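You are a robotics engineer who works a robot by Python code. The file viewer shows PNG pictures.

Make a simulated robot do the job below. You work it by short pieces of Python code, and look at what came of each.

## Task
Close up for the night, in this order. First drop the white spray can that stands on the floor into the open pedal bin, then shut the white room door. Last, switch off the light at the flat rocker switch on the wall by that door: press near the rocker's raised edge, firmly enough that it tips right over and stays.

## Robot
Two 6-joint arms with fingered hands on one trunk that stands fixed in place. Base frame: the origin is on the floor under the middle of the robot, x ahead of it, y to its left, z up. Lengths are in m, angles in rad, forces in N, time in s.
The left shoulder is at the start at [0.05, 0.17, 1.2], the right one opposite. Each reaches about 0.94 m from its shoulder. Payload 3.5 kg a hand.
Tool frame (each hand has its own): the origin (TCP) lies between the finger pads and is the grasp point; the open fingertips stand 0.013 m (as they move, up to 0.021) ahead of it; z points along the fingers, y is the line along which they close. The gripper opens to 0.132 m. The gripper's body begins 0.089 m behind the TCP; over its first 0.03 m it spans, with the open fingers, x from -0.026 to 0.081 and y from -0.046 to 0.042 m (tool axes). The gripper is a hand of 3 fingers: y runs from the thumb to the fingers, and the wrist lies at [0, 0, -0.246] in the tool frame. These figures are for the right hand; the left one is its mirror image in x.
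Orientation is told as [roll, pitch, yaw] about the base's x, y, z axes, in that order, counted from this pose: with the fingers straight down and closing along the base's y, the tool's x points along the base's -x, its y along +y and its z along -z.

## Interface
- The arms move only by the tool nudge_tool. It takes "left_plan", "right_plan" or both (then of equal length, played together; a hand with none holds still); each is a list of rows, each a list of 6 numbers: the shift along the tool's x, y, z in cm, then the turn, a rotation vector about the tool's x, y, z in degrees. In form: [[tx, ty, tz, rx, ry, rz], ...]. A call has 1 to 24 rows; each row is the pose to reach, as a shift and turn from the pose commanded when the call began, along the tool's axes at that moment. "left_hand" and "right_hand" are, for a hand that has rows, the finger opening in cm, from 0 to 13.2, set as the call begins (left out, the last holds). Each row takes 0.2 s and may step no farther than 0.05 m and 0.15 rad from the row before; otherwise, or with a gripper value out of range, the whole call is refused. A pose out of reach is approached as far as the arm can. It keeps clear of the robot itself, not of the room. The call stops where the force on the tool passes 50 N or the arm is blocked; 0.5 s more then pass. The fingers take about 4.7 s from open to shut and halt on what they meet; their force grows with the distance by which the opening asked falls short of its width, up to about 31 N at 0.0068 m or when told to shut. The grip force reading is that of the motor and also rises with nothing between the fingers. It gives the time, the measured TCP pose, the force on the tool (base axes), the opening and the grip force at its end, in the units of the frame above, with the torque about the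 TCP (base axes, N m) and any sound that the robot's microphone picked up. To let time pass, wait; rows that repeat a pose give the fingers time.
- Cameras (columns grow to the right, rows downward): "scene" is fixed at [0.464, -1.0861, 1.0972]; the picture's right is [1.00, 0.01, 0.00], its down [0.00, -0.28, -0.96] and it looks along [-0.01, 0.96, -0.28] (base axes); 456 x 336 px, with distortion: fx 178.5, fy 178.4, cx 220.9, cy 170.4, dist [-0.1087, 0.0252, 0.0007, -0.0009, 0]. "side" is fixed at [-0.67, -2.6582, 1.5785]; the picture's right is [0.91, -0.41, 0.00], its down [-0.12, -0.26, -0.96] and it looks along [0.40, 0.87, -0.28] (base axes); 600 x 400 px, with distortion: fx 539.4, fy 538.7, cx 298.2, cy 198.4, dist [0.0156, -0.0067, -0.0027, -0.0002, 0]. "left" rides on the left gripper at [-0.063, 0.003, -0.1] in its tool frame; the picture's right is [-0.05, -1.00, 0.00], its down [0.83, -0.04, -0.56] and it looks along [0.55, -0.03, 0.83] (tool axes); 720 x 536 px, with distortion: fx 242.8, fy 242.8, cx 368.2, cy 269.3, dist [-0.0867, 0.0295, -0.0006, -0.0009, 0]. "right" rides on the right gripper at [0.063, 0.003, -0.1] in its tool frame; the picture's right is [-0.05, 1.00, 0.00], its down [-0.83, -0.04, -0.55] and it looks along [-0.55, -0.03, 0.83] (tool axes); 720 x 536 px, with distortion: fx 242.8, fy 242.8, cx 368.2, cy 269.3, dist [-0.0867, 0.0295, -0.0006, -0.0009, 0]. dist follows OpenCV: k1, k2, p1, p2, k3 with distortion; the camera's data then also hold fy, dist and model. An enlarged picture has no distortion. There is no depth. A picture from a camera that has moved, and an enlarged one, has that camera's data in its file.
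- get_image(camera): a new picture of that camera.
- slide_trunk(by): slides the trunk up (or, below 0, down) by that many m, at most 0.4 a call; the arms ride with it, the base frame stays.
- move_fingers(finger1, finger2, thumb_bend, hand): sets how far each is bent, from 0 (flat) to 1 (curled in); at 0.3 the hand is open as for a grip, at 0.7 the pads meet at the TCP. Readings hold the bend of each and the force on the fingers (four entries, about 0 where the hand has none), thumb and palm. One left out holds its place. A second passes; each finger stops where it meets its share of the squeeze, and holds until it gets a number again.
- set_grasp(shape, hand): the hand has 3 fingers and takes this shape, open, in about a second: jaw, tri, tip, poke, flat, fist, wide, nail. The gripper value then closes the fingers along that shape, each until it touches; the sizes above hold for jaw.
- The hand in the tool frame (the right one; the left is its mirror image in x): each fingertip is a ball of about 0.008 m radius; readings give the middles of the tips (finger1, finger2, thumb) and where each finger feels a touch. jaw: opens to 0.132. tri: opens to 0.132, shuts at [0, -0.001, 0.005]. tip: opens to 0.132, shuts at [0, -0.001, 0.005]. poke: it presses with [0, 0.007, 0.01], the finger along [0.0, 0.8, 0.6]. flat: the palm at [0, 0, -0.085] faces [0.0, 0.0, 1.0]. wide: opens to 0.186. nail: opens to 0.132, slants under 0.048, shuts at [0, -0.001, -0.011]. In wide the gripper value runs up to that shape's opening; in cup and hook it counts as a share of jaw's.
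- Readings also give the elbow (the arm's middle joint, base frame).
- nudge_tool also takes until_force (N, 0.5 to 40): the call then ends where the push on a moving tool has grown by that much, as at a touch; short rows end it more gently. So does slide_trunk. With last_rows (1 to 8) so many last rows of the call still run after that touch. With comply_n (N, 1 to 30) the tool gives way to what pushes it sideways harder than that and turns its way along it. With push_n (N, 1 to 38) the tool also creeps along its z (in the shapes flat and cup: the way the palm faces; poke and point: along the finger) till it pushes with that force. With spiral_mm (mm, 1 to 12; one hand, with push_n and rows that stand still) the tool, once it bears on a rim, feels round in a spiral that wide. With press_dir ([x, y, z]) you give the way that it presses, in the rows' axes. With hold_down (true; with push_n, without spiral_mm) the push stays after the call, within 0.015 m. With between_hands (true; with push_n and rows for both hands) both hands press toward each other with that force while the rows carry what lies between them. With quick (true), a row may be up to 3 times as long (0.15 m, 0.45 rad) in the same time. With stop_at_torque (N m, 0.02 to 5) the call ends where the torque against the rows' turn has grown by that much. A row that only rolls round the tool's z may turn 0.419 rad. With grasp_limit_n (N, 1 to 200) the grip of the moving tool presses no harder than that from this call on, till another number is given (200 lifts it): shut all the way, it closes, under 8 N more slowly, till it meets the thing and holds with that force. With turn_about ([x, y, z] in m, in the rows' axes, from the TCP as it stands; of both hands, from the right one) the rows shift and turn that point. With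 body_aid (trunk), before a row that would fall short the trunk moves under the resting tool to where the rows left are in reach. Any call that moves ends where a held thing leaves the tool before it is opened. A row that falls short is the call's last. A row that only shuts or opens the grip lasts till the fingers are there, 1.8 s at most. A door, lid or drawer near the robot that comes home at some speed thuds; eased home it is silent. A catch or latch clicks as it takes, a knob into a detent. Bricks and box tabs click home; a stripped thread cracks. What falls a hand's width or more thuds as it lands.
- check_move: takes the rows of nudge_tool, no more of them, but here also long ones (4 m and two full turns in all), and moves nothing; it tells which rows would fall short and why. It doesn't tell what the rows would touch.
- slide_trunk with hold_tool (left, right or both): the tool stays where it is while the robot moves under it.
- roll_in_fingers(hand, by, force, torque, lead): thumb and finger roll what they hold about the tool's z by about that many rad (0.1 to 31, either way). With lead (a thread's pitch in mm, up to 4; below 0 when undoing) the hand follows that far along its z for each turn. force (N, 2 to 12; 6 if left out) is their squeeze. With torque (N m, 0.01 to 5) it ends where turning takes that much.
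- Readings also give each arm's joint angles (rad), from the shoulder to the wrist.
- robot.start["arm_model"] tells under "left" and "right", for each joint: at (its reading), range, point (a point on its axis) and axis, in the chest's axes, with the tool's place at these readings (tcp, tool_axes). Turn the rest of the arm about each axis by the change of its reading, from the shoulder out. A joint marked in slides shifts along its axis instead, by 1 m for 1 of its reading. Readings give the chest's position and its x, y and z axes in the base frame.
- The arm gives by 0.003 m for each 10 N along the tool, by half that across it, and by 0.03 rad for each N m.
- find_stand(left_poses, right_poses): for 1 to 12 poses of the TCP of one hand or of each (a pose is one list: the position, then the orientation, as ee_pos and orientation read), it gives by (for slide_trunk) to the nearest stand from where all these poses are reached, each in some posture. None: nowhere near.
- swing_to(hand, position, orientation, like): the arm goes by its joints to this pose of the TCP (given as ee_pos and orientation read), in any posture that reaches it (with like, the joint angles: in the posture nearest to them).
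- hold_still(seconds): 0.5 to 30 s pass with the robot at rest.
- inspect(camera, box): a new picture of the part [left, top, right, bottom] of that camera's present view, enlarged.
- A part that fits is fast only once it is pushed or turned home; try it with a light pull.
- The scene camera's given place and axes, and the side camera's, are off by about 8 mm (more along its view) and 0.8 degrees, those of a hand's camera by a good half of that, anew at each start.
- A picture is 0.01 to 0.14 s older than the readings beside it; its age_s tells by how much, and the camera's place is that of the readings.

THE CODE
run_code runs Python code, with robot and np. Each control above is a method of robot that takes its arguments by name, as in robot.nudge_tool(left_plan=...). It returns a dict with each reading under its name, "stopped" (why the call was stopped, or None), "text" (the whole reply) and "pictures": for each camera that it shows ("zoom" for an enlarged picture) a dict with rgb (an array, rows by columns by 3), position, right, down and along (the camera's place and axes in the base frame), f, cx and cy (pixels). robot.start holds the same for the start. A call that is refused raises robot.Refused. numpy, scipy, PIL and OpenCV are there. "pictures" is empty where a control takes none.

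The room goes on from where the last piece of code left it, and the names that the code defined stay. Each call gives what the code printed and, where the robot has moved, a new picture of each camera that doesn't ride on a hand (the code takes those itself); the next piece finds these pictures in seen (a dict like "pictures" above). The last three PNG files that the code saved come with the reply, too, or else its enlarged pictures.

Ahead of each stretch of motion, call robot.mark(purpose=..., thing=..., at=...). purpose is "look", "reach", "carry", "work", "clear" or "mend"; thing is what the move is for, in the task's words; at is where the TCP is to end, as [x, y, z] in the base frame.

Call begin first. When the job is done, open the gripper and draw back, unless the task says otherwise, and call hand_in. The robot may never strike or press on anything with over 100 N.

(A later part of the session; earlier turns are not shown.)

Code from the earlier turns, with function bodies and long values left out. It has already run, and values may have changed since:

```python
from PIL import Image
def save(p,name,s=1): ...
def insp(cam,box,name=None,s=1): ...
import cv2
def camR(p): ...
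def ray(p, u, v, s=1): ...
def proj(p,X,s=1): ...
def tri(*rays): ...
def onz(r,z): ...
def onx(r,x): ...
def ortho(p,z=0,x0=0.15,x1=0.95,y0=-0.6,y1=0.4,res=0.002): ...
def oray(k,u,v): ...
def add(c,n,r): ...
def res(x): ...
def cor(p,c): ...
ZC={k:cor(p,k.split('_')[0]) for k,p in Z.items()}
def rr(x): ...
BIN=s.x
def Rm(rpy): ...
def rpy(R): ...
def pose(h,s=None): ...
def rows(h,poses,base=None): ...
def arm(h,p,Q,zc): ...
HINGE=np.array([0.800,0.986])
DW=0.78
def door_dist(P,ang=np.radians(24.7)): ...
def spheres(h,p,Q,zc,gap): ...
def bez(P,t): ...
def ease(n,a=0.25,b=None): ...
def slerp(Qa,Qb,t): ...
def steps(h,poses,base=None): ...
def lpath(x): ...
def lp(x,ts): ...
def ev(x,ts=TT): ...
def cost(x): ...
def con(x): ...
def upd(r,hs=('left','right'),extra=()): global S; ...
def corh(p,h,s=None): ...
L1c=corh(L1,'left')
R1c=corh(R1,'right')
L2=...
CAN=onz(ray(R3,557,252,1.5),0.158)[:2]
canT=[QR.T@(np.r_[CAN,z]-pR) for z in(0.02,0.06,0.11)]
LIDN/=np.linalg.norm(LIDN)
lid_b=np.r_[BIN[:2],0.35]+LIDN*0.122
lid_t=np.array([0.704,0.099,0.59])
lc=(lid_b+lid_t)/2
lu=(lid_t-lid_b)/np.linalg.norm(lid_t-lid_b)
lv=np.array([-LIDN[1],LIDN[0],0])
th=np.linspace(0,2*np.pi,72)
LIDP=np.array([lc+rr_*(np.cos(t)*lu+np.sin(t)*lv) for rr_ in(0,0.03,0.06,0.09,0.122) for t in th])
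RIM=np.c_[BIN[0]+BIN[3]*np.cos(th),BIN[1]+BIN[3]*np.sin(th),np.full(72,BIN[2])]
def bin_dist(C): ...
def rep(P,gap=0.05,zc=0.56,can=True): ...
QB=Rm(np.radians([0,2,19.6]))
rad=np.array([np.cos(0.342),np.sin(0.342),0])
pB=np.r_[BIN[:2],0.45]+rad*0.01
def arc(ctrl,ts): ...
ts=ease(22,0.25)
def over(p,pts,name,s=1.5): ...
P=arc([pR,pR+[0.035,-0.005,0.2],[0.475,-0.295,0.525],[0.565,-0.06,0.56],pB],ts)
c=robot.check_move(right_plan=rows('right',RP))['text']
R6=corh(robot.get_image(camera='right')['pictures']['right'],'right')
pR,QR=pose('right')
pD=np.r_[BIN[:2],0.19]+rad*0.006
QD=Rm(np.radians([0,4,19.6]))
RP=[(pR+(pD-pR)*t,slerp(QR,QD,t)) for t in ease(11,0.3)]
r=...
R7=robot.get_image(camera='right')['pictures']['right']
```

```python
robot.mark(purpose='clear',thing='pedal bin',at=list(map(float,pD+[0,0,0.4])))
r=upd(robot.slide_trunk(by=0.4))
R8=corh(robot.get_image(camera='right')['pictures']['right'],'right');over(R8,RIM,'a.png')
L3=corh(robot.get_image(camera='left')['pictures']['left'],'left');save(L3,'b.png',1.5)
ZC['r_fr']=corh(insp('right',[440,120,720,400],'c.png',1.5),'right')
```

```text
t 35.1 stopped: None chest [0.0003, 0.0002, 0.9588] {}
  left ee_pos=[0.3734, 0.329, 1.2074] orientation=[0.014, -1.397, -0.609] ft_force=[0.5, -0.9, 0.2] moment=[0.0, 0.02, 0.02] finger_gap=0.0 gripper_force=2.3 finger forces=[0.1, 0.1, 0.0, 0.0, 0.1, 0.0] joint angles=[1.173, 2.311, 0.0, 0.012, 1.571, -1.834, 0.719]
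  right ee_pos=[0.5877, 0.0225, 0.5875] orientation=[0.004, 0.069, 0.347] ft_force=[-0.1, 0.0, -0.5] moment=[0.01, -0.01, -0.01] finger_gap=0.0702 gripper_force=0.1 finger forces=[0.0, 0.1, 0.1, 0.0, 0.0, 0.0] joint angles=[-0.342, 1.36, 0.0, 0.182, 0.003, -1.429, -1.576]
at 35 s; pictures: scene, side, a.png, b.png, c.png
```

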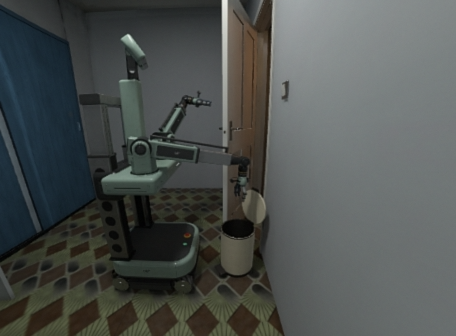

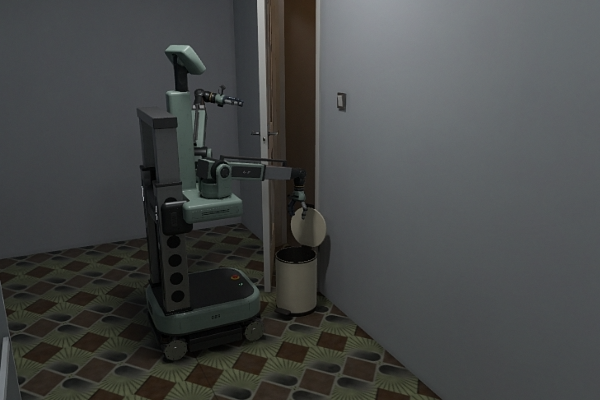

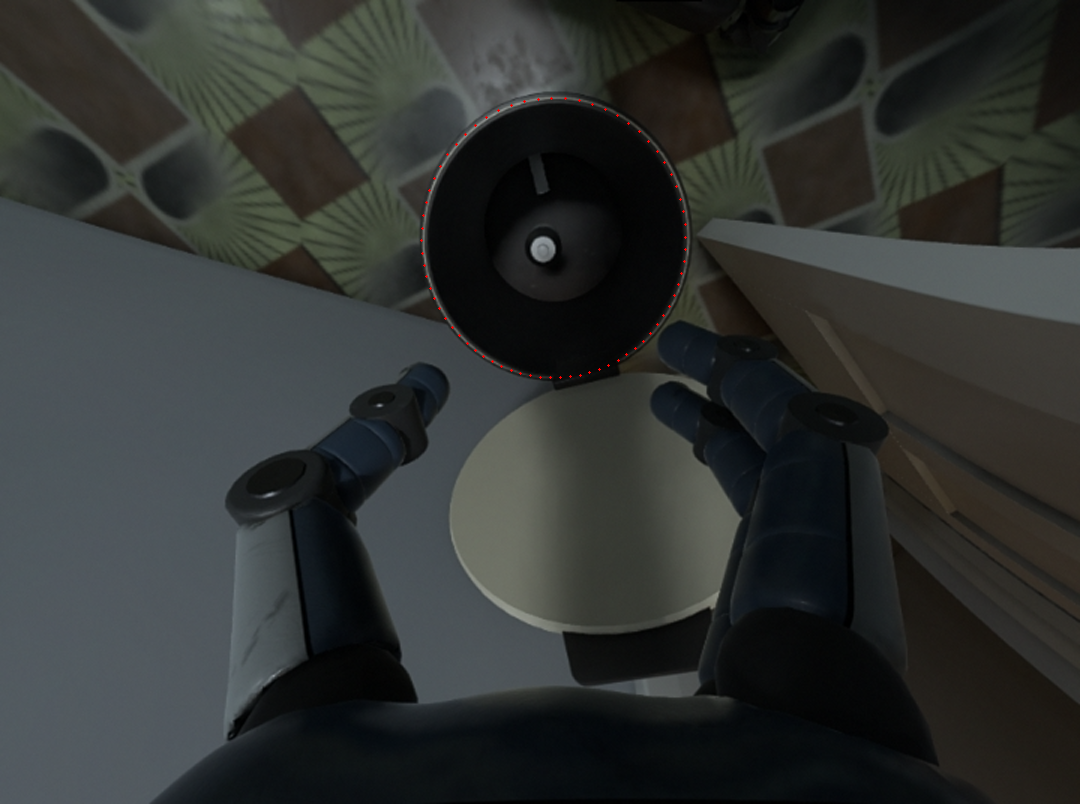

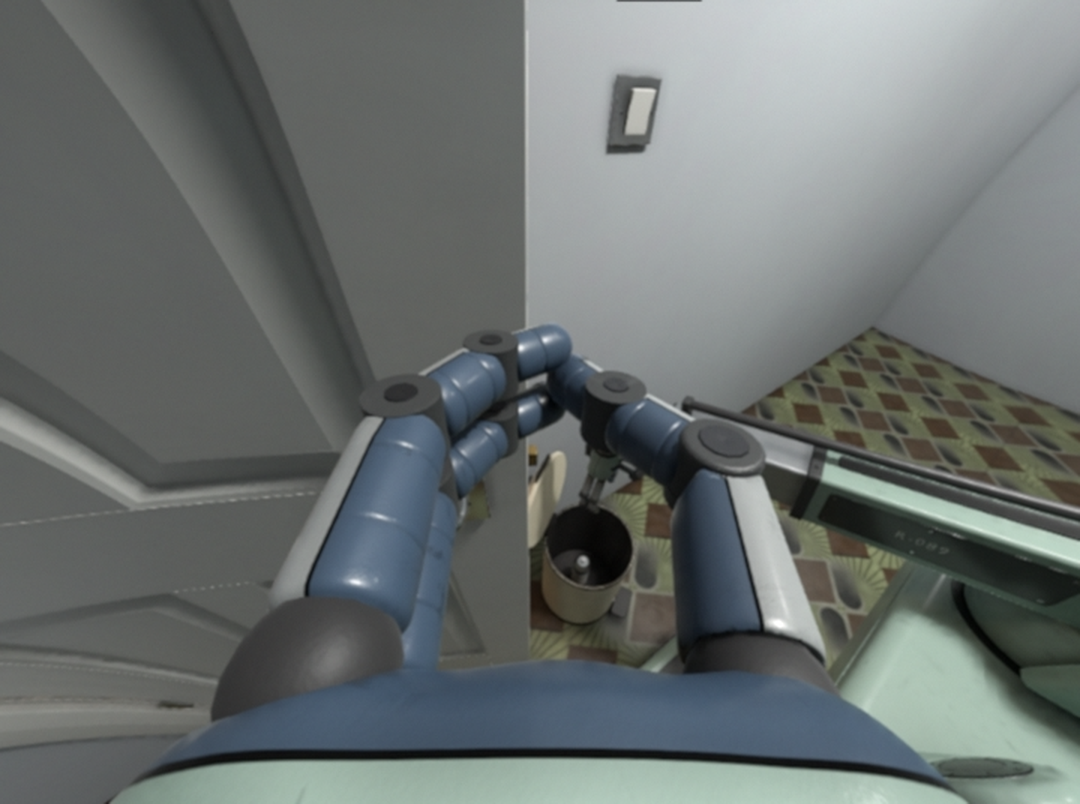

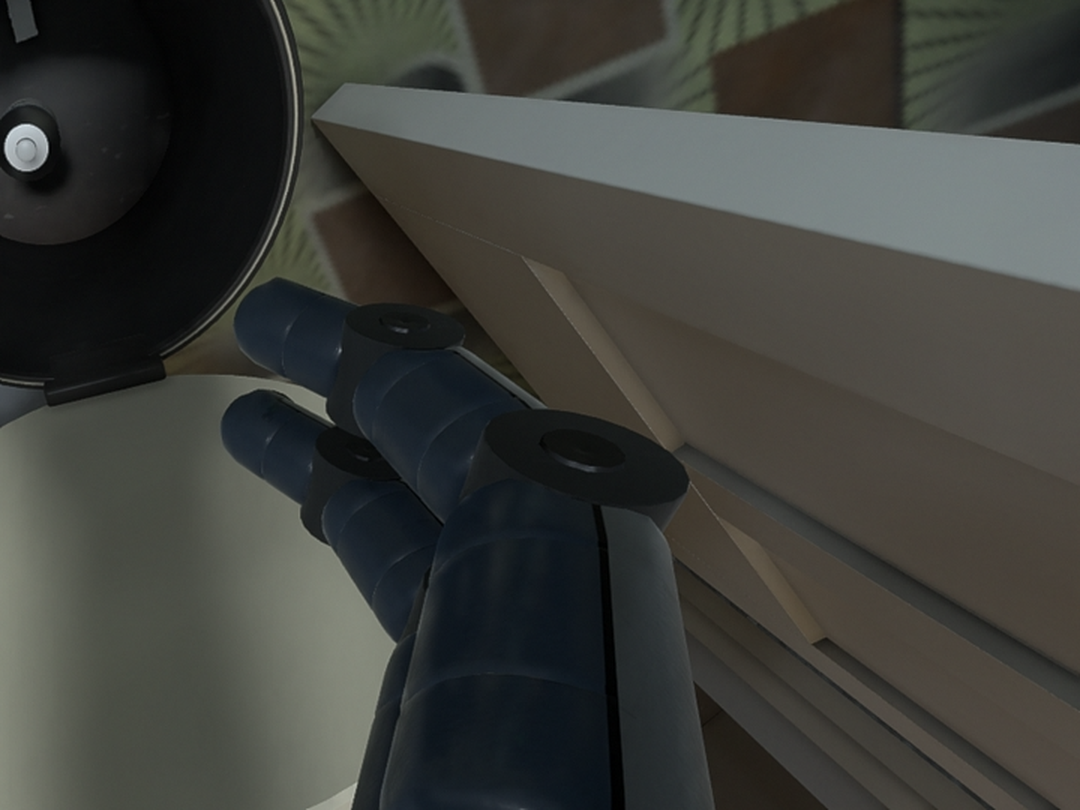

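```python
a=tri(ray(L2,355,203,1.5),ray(ZC['l_h'],243,126));b=tri(ray(L2,443,201,1.5),ray(ZC['l_h'],368,108));print(a,b)
print('near corner',onz(ray(ZC['r_fr'],346,84,1.5),0.008),'far corner',onz(ray(ZC['r_fr'],312,119,1.5),0.008))
print('panel corner',tri(ray(L2,358,342,1.5),ray(ZC['l_h'],207,212)))
print('panel corner2',tri(ray(L3,135,506,1.5),ray(L1c,130,620,1.5)))
print('lid to hinge',np.linalg.norm(LIDP[:,:2]-HINGE,axis=1).min())
def dpt(ang,a,b,z):
    ang=np.radians(ang);u=np.array([-np.sin(ang),-np.cos(ang)]);n=np.array([np.cos(ang),-np.sin(ang)])
    return np.r_[HINGE+a*u+b*n,z]
print([dpt(24.7,DW-e,0,1.08) for e in (0,0.04,0.075,0.11)])
pts=np.array([dpt(24.7,DW-e,0,z) for e in(0,0.11) for z in np.arange(0.6,1.35,0.01)])
over(L3,pts,'a.png')
```

```text
(array([0.5019, 0.3534, 1.0752]), array([0.0008, 0.0008])) (array([0.4853, 0.3162, 1.0752]), array([0.0009, 0.0009]))
near corner [0.4769 0.2783 0.008 ] far corner [0.5123 0.2625 0.008 ]
panel corner (array([0.5156, 0.3721, 0.995 ]), array([0.0008, 0.0008]))
panel corner2 (array([0.7005, 0.6953, 0.949 ]), array([0.062, 0.062]))
lid to hinge 0.8085228650352134
[array([0.4741, 0.2774, 1.08  ]), array([0.4908, 0.3137, 1.08  ]), array([0.5054, 0.3455, 1.08  ]), array([0.52  , 0.3773, 1.08  ])]
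at 35 s; pictures: a.png
```

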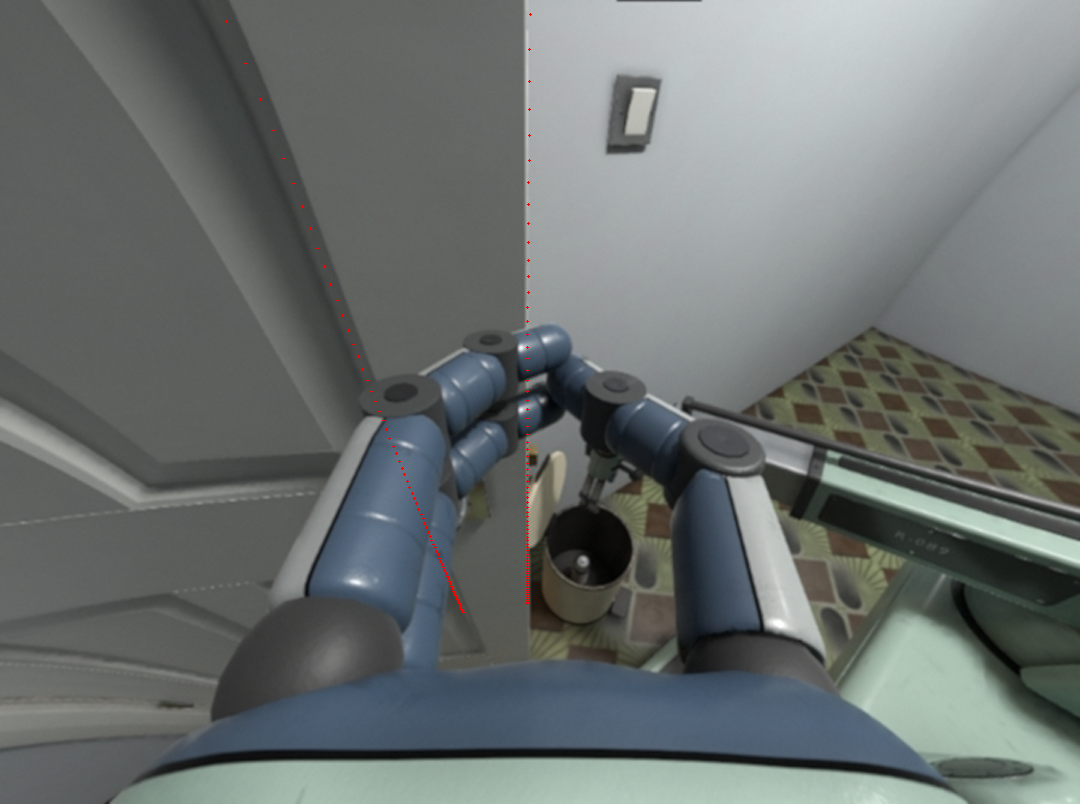

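```python
ZP=1.207
def dpose(ang,off=0.0): return dpt(ang,DW-0.055,-0.013-off,ZP),Rm(np.radians([0,-86,-ang]))
pL,QL=pose('left');p1,Q1=dpose(24.7,0.006)
LP=[(pL+(p1-pL)*t,slerp(QL,Q1,t)) for t in ease(8,0.3)]
print([round(arm('left',p,Q,0.959)['d'],3) for p,Q in LP])
LP2=[dpose(24.7+(3.0-24.7)*t,0.006*(1-min(1,t*4))) for t in ease(24,0.3,0.3)]
c=robot.check_move(left_plan=rows('left',LP+LP2[1::2]+[dpose(-1)]))['text'];print(c)
assert c.startswith('every row')
robot.mark(purpose='reach',thing='white room door',at=list(map(float,p1)))
r=upd(robot.nudge_tool(left_plan=rows('left',LP)),('left',))
if not r['stopped']:
    robot.mark(purpose='work',thing='white room door',at=list(map(float,dpose(0)[0])))
    r=upd(robot.nudge_tool(left_plan=rows('left',LP2)),('left',),('fingertips','touch'))
    print([k for k in r if not k.startswith(('left','right'))])
L4=corh(robot.get_image(camera='left')['pictures']['left'],'left');save(L4,'a.png',1.5)
ZC['si_d']=cor(insp('side',[250,70,370,150],'b.png',1.5),'si')
ZC['sc_d']=cor(insp('scene',[225,80,305,145],'c.png',2),'sc')
```

```text
[np.float64(0.431), np.float64(0.43), np.float64(0.429), np.float64(0.428), np.float64(0.428), np.float64(0.429), np.float64(0.429), np.float64(0.43)]
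every row is in reach
left fingertips at the last pose, as now bent (base frame): [[0.807, 0.263, 1.218], [0.805, 0.263, 1.195], [0.804, 0.255, 1.207]]
t 37.2 stopped: None chest [0.0004, 0.0002, 0.9586] {}
  left ee_pos=[0.4806, 0.334, 1.2085] orientation=[-0.073, -1.503, -0.356] ft_force=[0.0, 0.0, -0.8] moment=[0.02, 0.0, -0.03] finger_gap=0.0 gripper_force=3.2 finger forces=[0.0, 0.1, 0.1, 0.1, 0.0, 0.0] joint angles=[0.909, 2.238, 0.0, 0.01, 1.372, -1.431, 0.693]
t 42.4 stopped: None chest [0.0007, 0.0, 0.9586] {}
  left ee_pos=[0.751, 0.2633, 1.205] orientation=[0.01, -1.499, -0.067] ft_force=[-1.0, -0.4, 0.9] moment=[0.05, -0.01, 0.05] finger_gap=0.0 gripper_force=2.8 finger forces=[0.0, 0.0, 0.0, 0.0, 0.0, 0.0] joint angles=[0.23, 2.086, 0.0, 0.117, 0.485, -0.649, 1.15] fingertips=[[-0.0118, 0.0018, 0.005], [0.0121, 0.0019, 0.005], [0.0, -0.0059, 0.0027]] touch=None
['stopped', 'text', 'clock', 'trunk travel left (down, up)', 'chest position', 'chest axes', 'pictures']
at 42 s; pictures: scene, side, a.png, b.png, c.png
```

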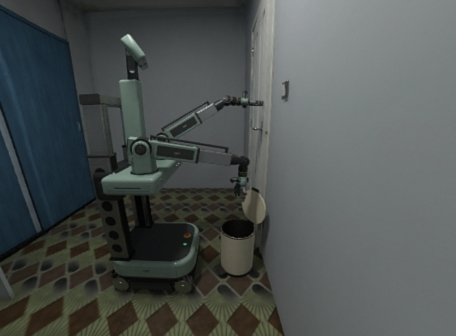

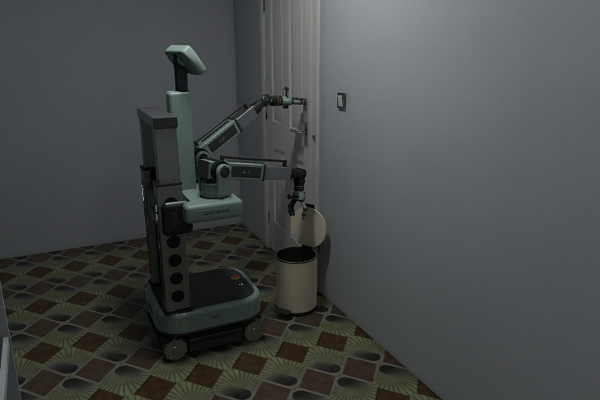

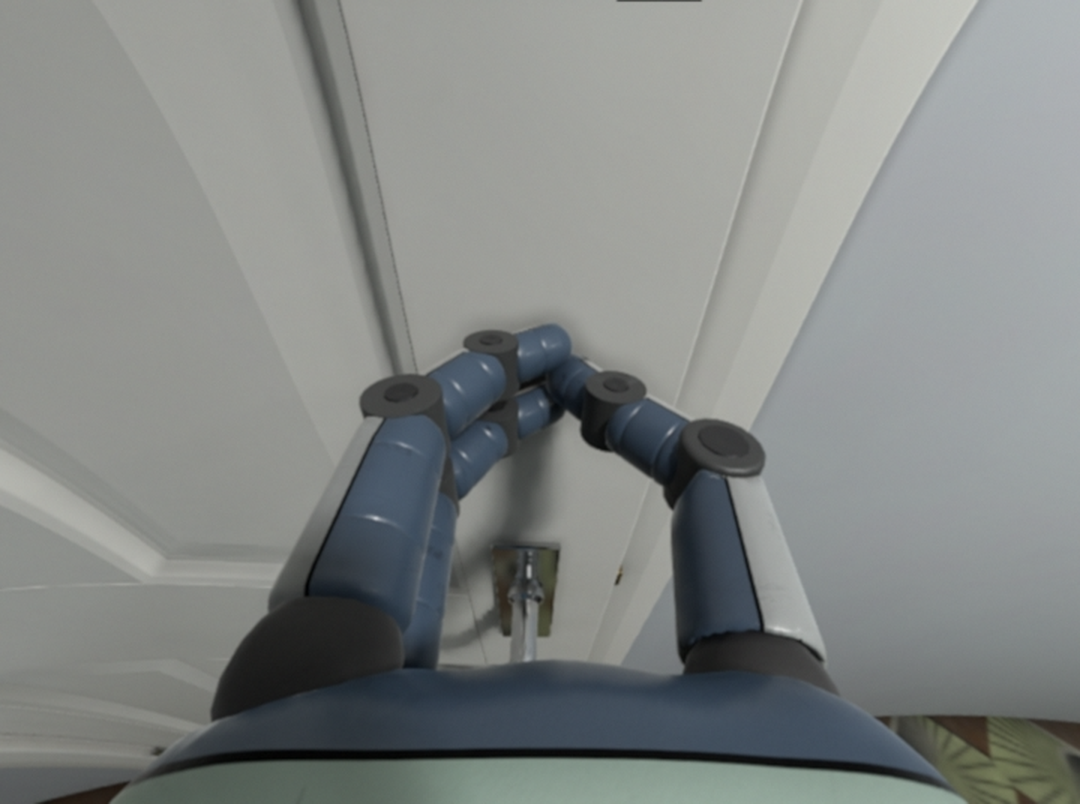

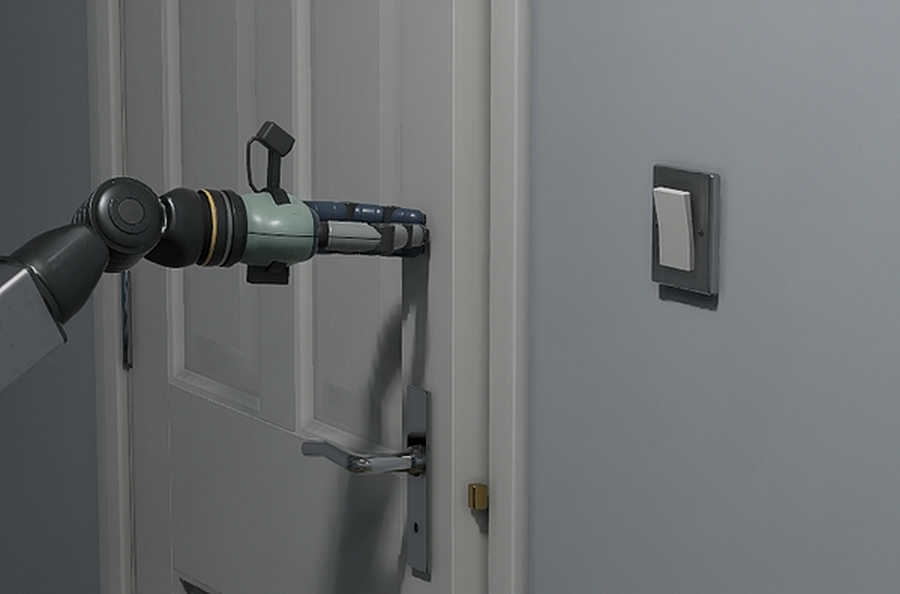

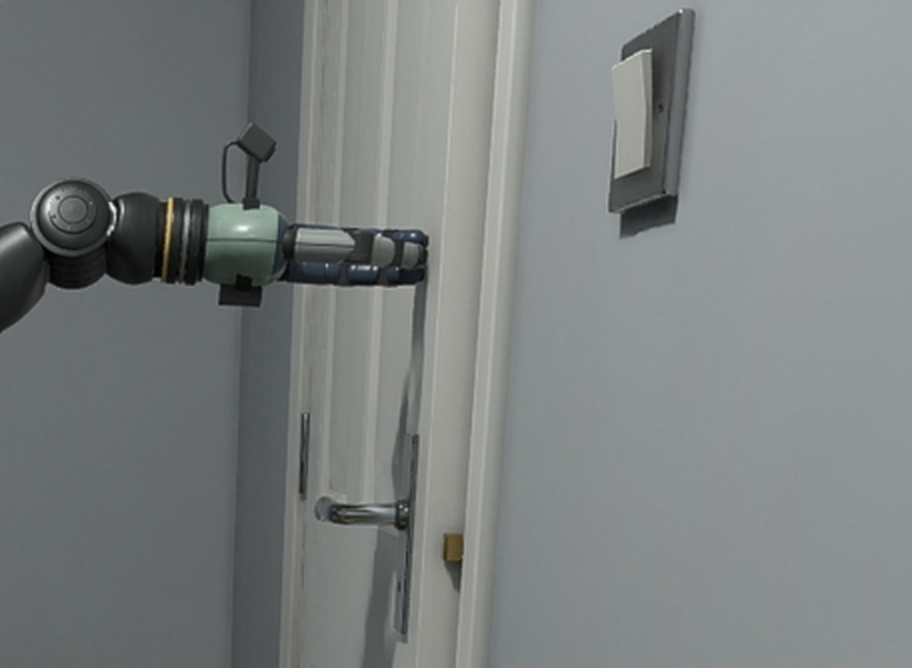

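```python
pL,QL=pose('left')
ds=np.cumsum([0.004]*6+[0.002]*18)
LP=[(pL+np.array([d,-0.02*d,0]),QL) for d in ds]
robot.mark(purpose='work',thing='white room door',at=list(map(float,dpose(0)[0])))
r=upd(robot.nudge_tool(left_plan=rows('left',LP),until_force=20),('left',),('fingertips','touch'))
print([l for l in r['text'].split('\n') if not l.startswith(('left','right'))])
L5=corh(robot.get_image(camera='left')['pictures']['left'],'left');save(L5,'a.png',1.5)
ZC['si_d2']=cor(insp('side',[250,70,370,150],'b.png',1.5),'si')
ZC['sc_d2']=cor(insp('scene',[225,80,305,145],'c.png',2),'sc')
```

```text
t 45.4 stopped: stopped in row 12 (left hand): the force on the tool changed by as much as was asked; the commanded pose now lies on the row's line, as far along as the tool got chest [0.0002, 0.0001, 0.9587] {}
  left ee_pos=[0.7726, 0.2635, 1.2052] orientation=[-0.002, -1.499, -0.054] ft_force=[-6.3, 1.2, 1.8] moment=[0.01, -0.09, 0.0] finger_gap=0.0 gripper_force=30.8 finger forces=[0.1, 0.1, 0.0, 0.0, 0.1, 0.0] joint angles=[0.222, 2.063, 0.0, 0.136, 0.489, -0.623, 1.141] fingertips=[[-0.0123, -0.004, 0.0005], [0.0119, -0.0023, 0.0021], [-0.0001, 0.0012, -0.0007]] touch=None
['clock: 45.4', 'trunk travel left (down, up): [-0.445, 0.265]', 'chest position: [0.0002, 0.0001, 0.9587]', 'chest axes: [[1.0, -0.0002, 0.0006], [0.0002, 1.0, -0.0004], [-0.0006, 0.0004, 1.0]]', "stopped in row 12 (left hand): the force on the tool changed by as much as was asked; the commanded pose now lies on the row's line, as far along as the tool got"]
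at 45 s; pictures: scene, side, a.png, b.png, c.png
```

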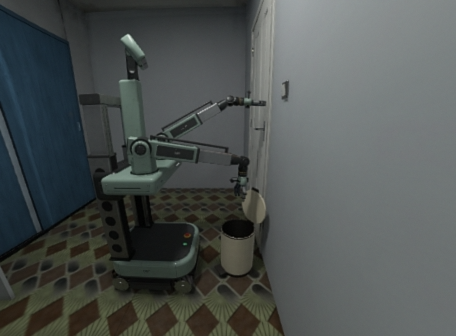

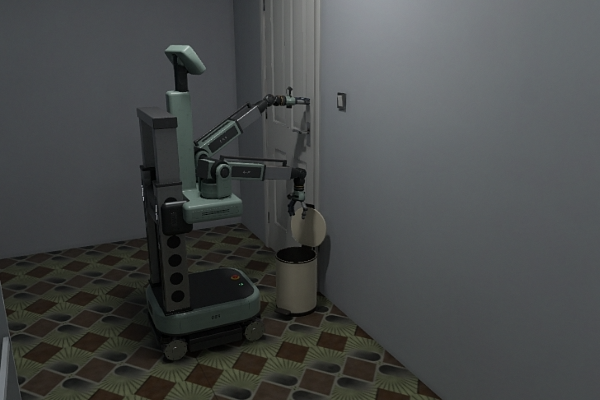

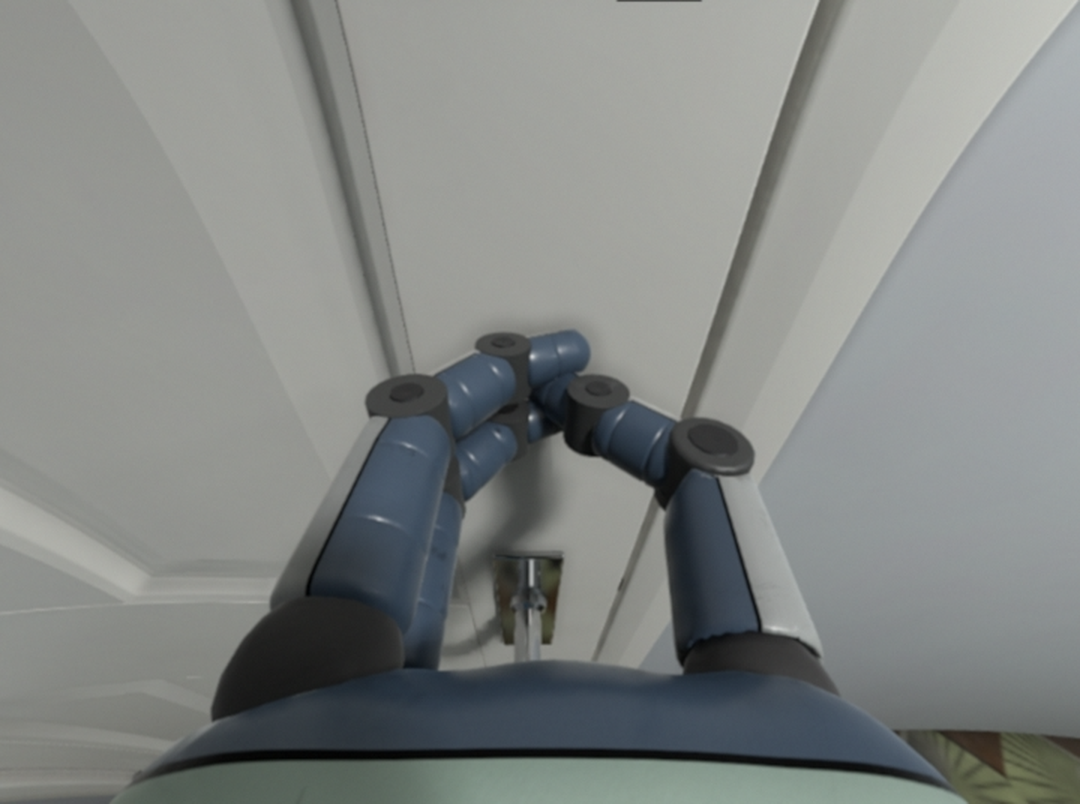

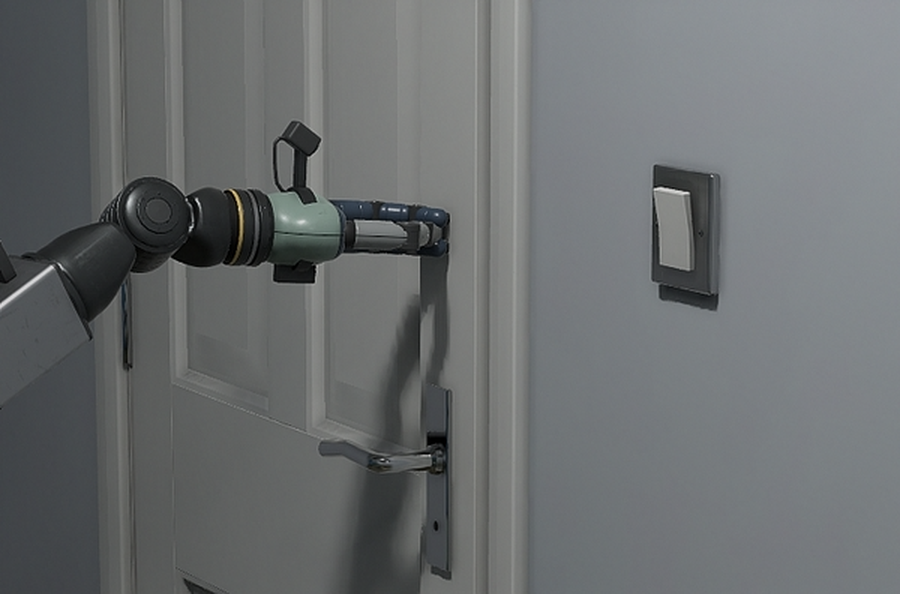

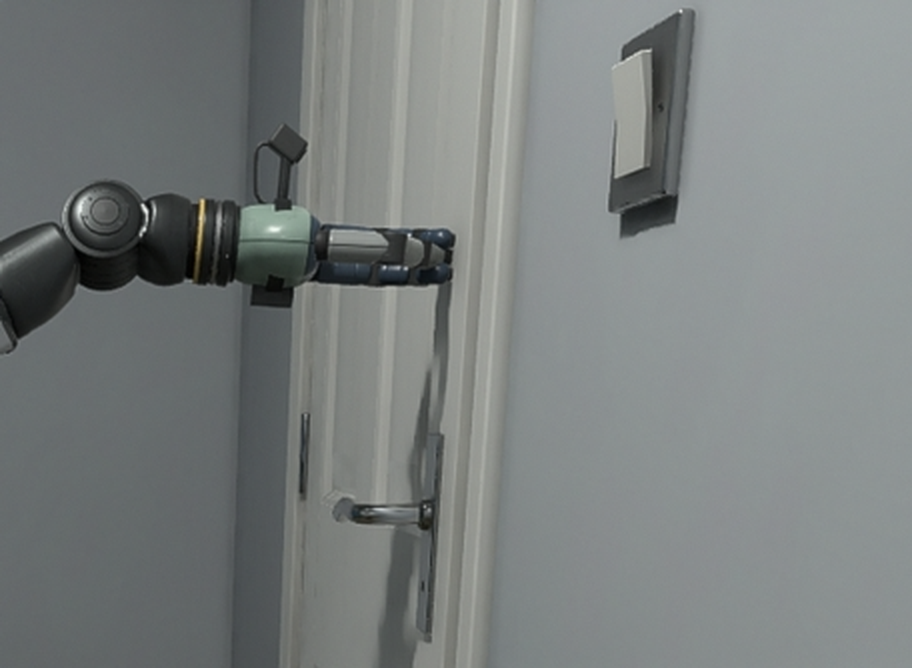

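```python
ZC['l_lat']=corh(insp('left',[380,350,460,420],'a.png',1.3),'left')
ZC['sc_lat']=cor(insp('scene',[255,118,277,136],'b.png',2),'sc')
ZC['r_d']=corh(insp('right',[400,200,720,536],'c.png',1.5),'right')
```

```text
at 45 s; pictures: a.png, b.png, c.png
```

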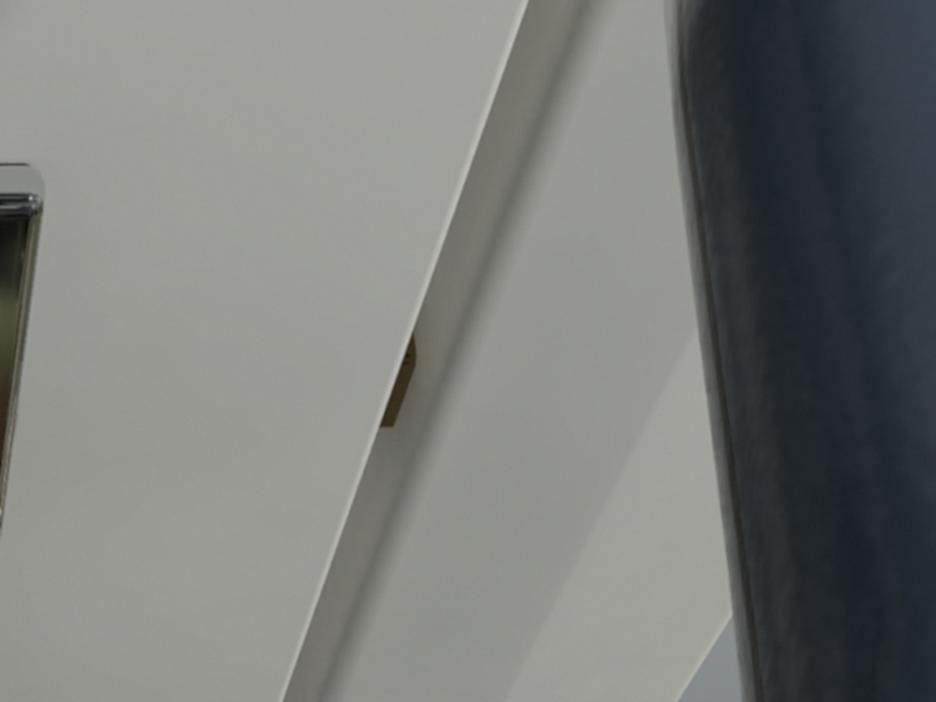

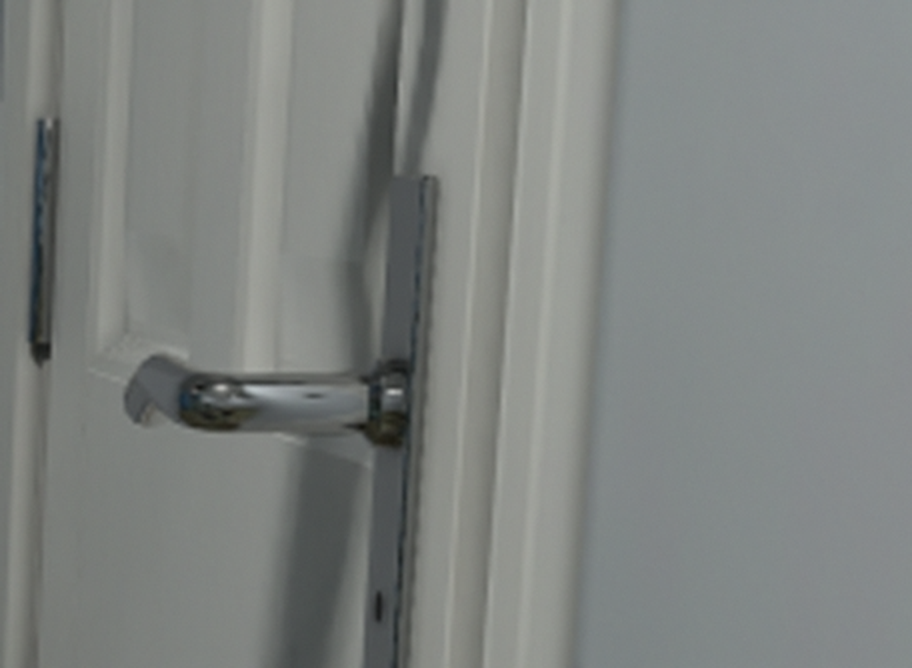

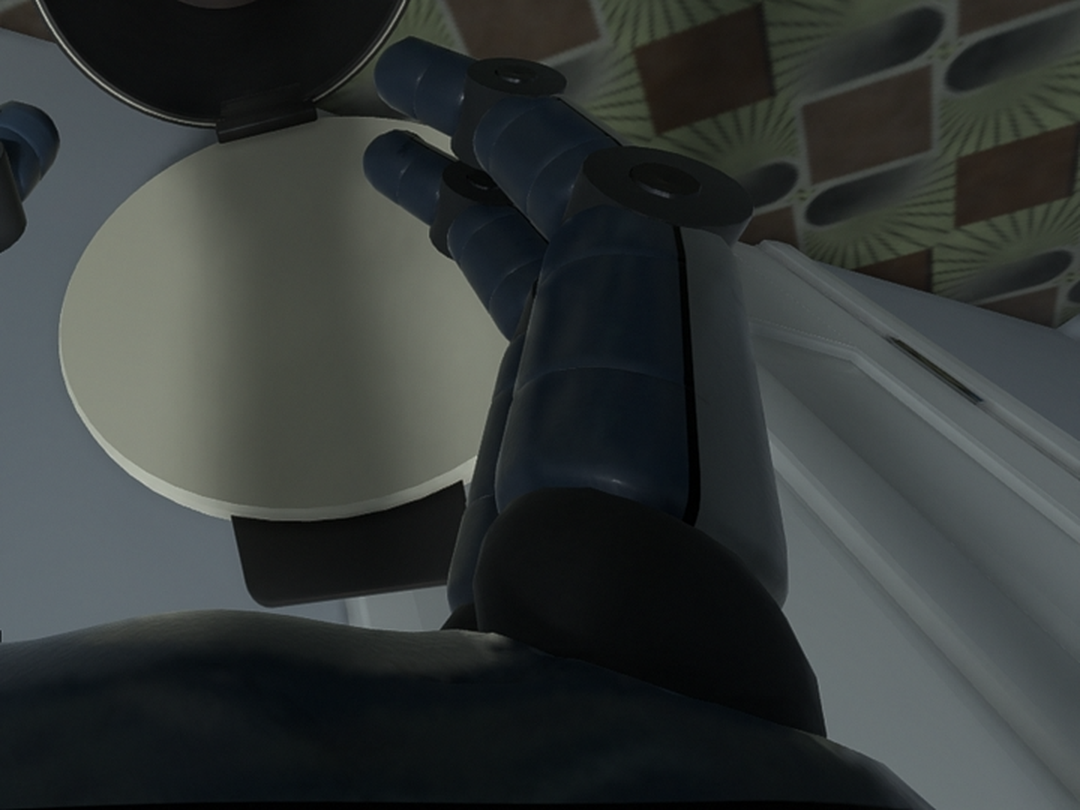

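```python
pL,QL=pose('left')
ds=np.cumsum([0.0016]*24)
LP=[(pL+np.array([d,-0.01*d,0]),QL) for d in ds]
robot.mark(purpose='work',thing='white room door',at=[0.792,0.263,1.205])
r=upd(robot.nudge_tool(left_plan=rows('left',LP),until_force=30),('left',),('fingertips','touch'))
print([l for l in r['text'].split('\n') if not l.startswith(('left','right'))])
L6=corh(robot.get_image(camera='left')['pictures']['left'],'left');save(L6,'a.png',1.5)
ZC['si_d3']=cor(insp('side',[250,70,370,150],'b.png',1.5),'si')
ZC['sc_lat3']=cor(insp('scene',[255,118,277,136],'c.png',2),'sc')
```

```text
t 48.9 stopped: stopped in row 15 (left hand): the force on the tool changed by as much as was asked; the commanded pose now lies on the row's line, as far along as the tool got chest [0.0001, 0.0002, 0.9587] {}
  left ee_pos=[0.7803, 0.2638, 1.2041] orientation=[0.008, -1.501, -0.065] ft_force=[-9.4, 2.5, 0.2] moment=[-0.03, -0.05, -0.01] finger_gap=0.0 gripper_force=30.2 finger forces=[0.1, 0.0, 0.1, 0.0, 0.1, 0.1] joint angles=[0.216, 2.056, 0.0, 0.141, 0.483, -0.616, 1.145] fingertips=[[-0.0115, -0.005, 0.0], [0.0118, -0.0036, 0.0009], [-0.0006, 0.0019, -0.0019]] touch=None
['clock: 48.9', 'trunk travel left (down, up): [-0.445, 0.265]', 'chest position: [0.0001, 0.0002, 0.9587]', 'chest axes: [[1.0, -0.0003, 0.0009], [0.0003, 1.0, -0.0005], [-0.0009, 0.0005, 1.0]]', "stopped in row 15 (left hand): the force on the tool changed by as much as was asked; the commanded pose now lies on the row's line, as far along as the tool got"]
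at 49 s; pictures: scene, side, a.png, b.png, c.png
```

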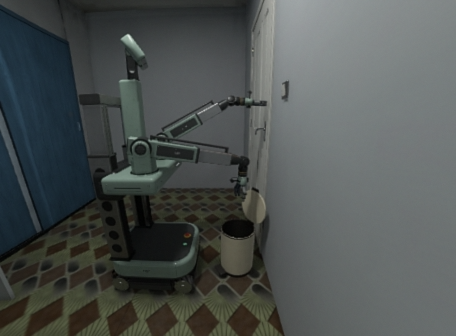

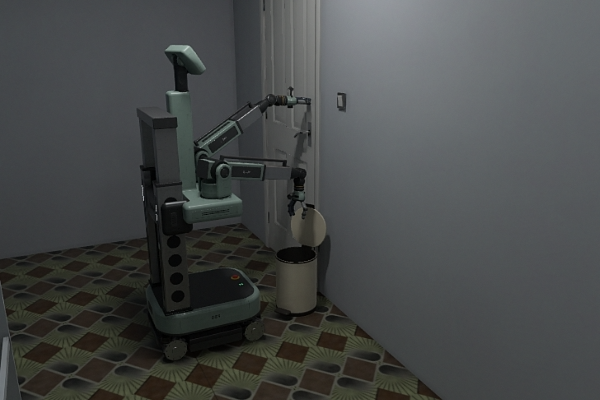

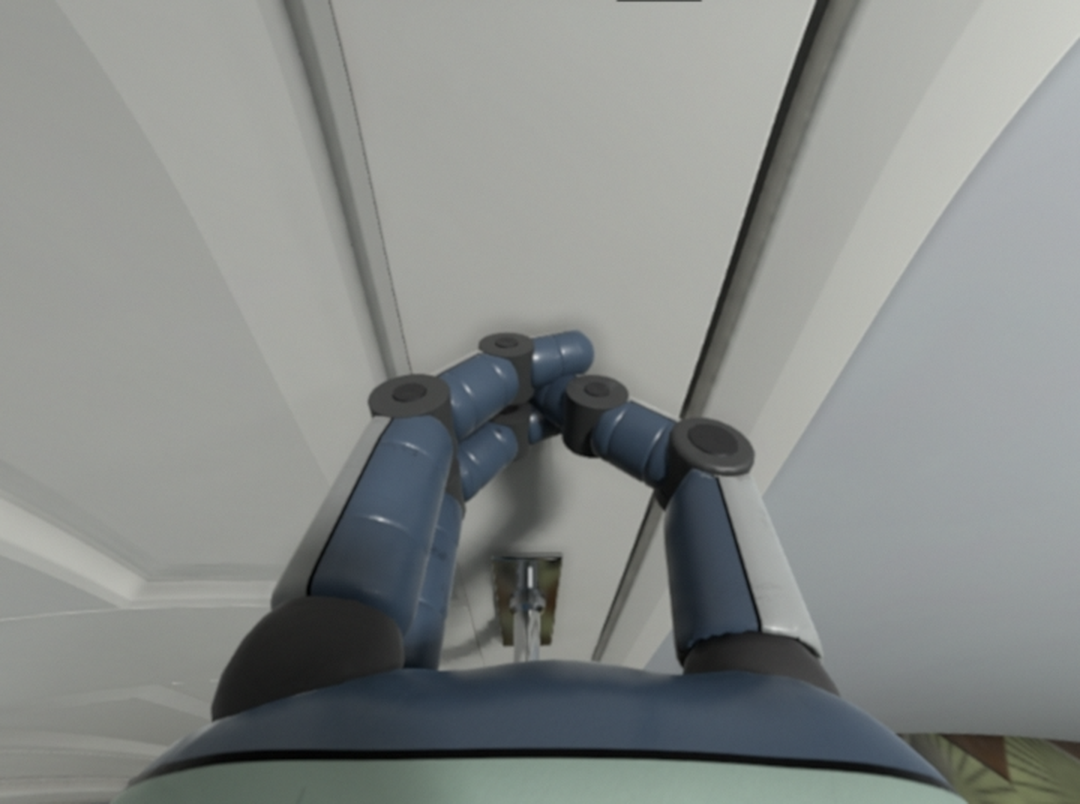

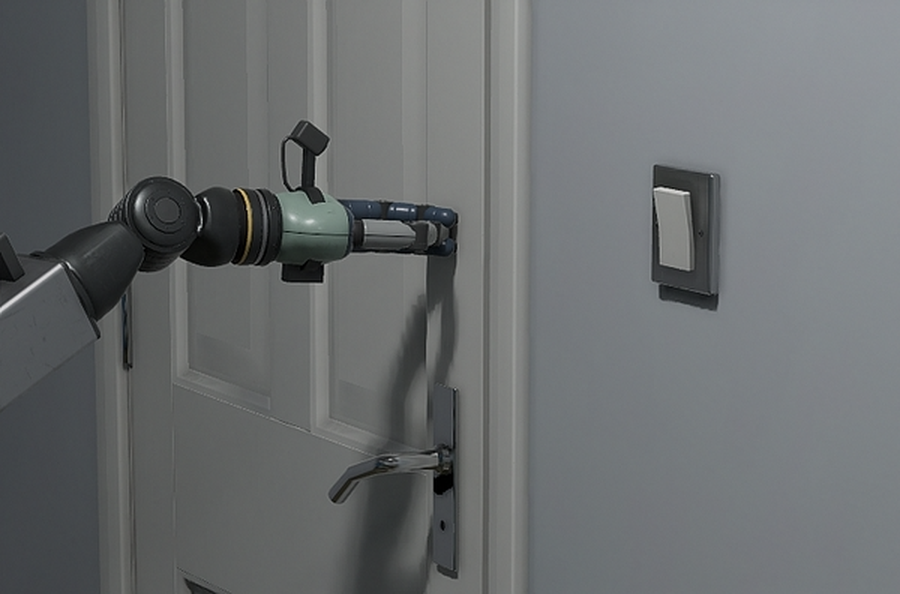

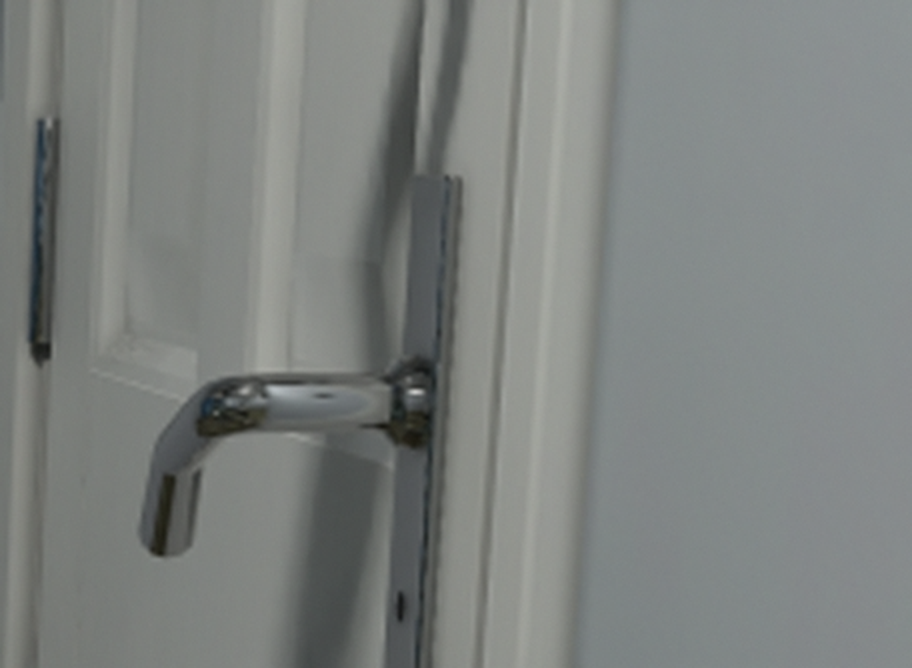

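```python
ZC['l_lat3']=corh(insp('left',[380,350,460,420],'a.png',1.3),'left')
print('lever end',onx(ray(ZC['sc_lat3'],165,545,2),0.733),'elbow',onx(ray(ZC['sc_lat3'],228,405,2),0.733))
print(tri(ray(ZC['sc_lat3'],165,545,2),ray(ZC['si_d3'],337,497,1.5)),tri(ray(ZC['sc_lat3'],228,405,2),ray(ZC['si_d3'],384,463,1.5)))
print('hinge knuckle',tri(ray(ZC['sc_lat3'],40,358,2),ray(ZC['si_d3'],128,368,1.5)))
```

```text
lever end [0.733  0.3483 0.9748] elbow [0.733  0.2679 1.0191]
(array([0.7396, 0.3828, 0.9723]), array([0.0004, 0.0004])) (array([0.7356, 0.282 , 1.0179]), array([0.0005, 0.0005]))
hinge knuckle (array([0.7971, 0.991 , 0.9971]), array([0.0004, 0.0004]))
at 49 s; pictures: a.png
```

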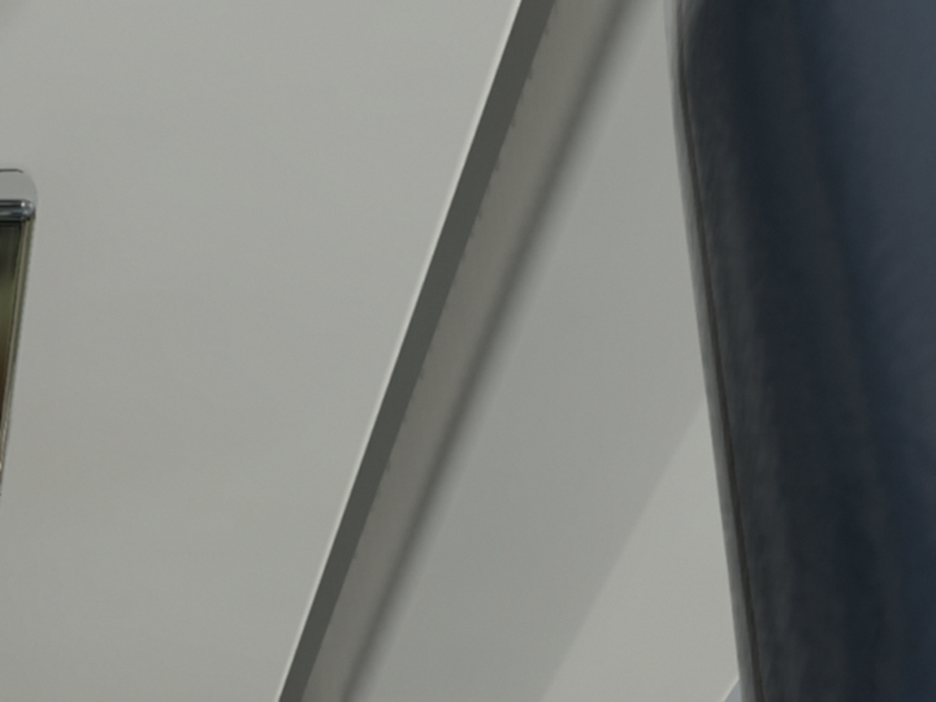

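```python
pL,QL=pose('left')
ds=np.cumsum([0.0016]*14)
LP=[(pL+np.array([d,-0.01*d,0]),QL) for d in ds]
robot.mark(purpose='work',thing='white room door',at=[0.795,0.263,1.205])
r=upd(robot.nudge_tool(left_plan=rows('left',LP),until_force=35),('left',),('fingertips','touch'))
print([l for l in r['text'].split('\n') if not l.startswith(('left','right'))])
L7=corh(robot.get_image(camera='left')['pictures']['left'],'left');save(L7,'a.png',1.5)
ZC['si_d4']=cor(insp('side',[250,70,370,150],'b.png',1.5),'si')
ZC['sc_lat4']=cor(insp('scene',[255,118,277,136],'c.png',2),'sc')
```

```text
t 52.1 stopped: stopped in row 14 (left hand): the force on the tool changed by as much as was asked; the commanded pose now lies on the row's line, as far along as the tool got chest [-0.0, -0.0003, 0.9587] {'heard': 'click, thud'}
  left ee_pos=[0.7915, 0.2605, 1.2051] orientation=[0.007, -1.505, -0.07] ft_force=[-9.6, -3.3, -0.7] moment=[0.02, -0.08, -0.11] finger_gap=0.0557 gripper_force=30.5 finger forces=[0.0, 0.0, 0.1, 0.0, 0.0, 0.0] joint angles=[0.209, 2.046, 0.0, 0.152, 0.494, -0.602, 1.134] fingertips=[[-0.0115, -0.0052, 0.0009], [0.0112, -0.0029, 0.0019], [0.0013, 0.0033, 0.0001]] touch=None
['clock: 52.1', 'trunk travel left (down, up): [-0.445, 0.265]', 'chest position: [-0.0, -0.0003, 0.9587]', 'chest axes: [[1.0, -0.0003, 0.0009], [0.0003, 1.0, 0.0], [-0.0009, 0.0, 1.0]]', 'heard: click, thud', "stopped in row 14 (left hand): the force on the tool changed by as much as was asked; the commanded pose now lies on the row's line, as far along as the tool got"]
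at 52 s; pictures: scene, side, a.png, b.png, c.png
```

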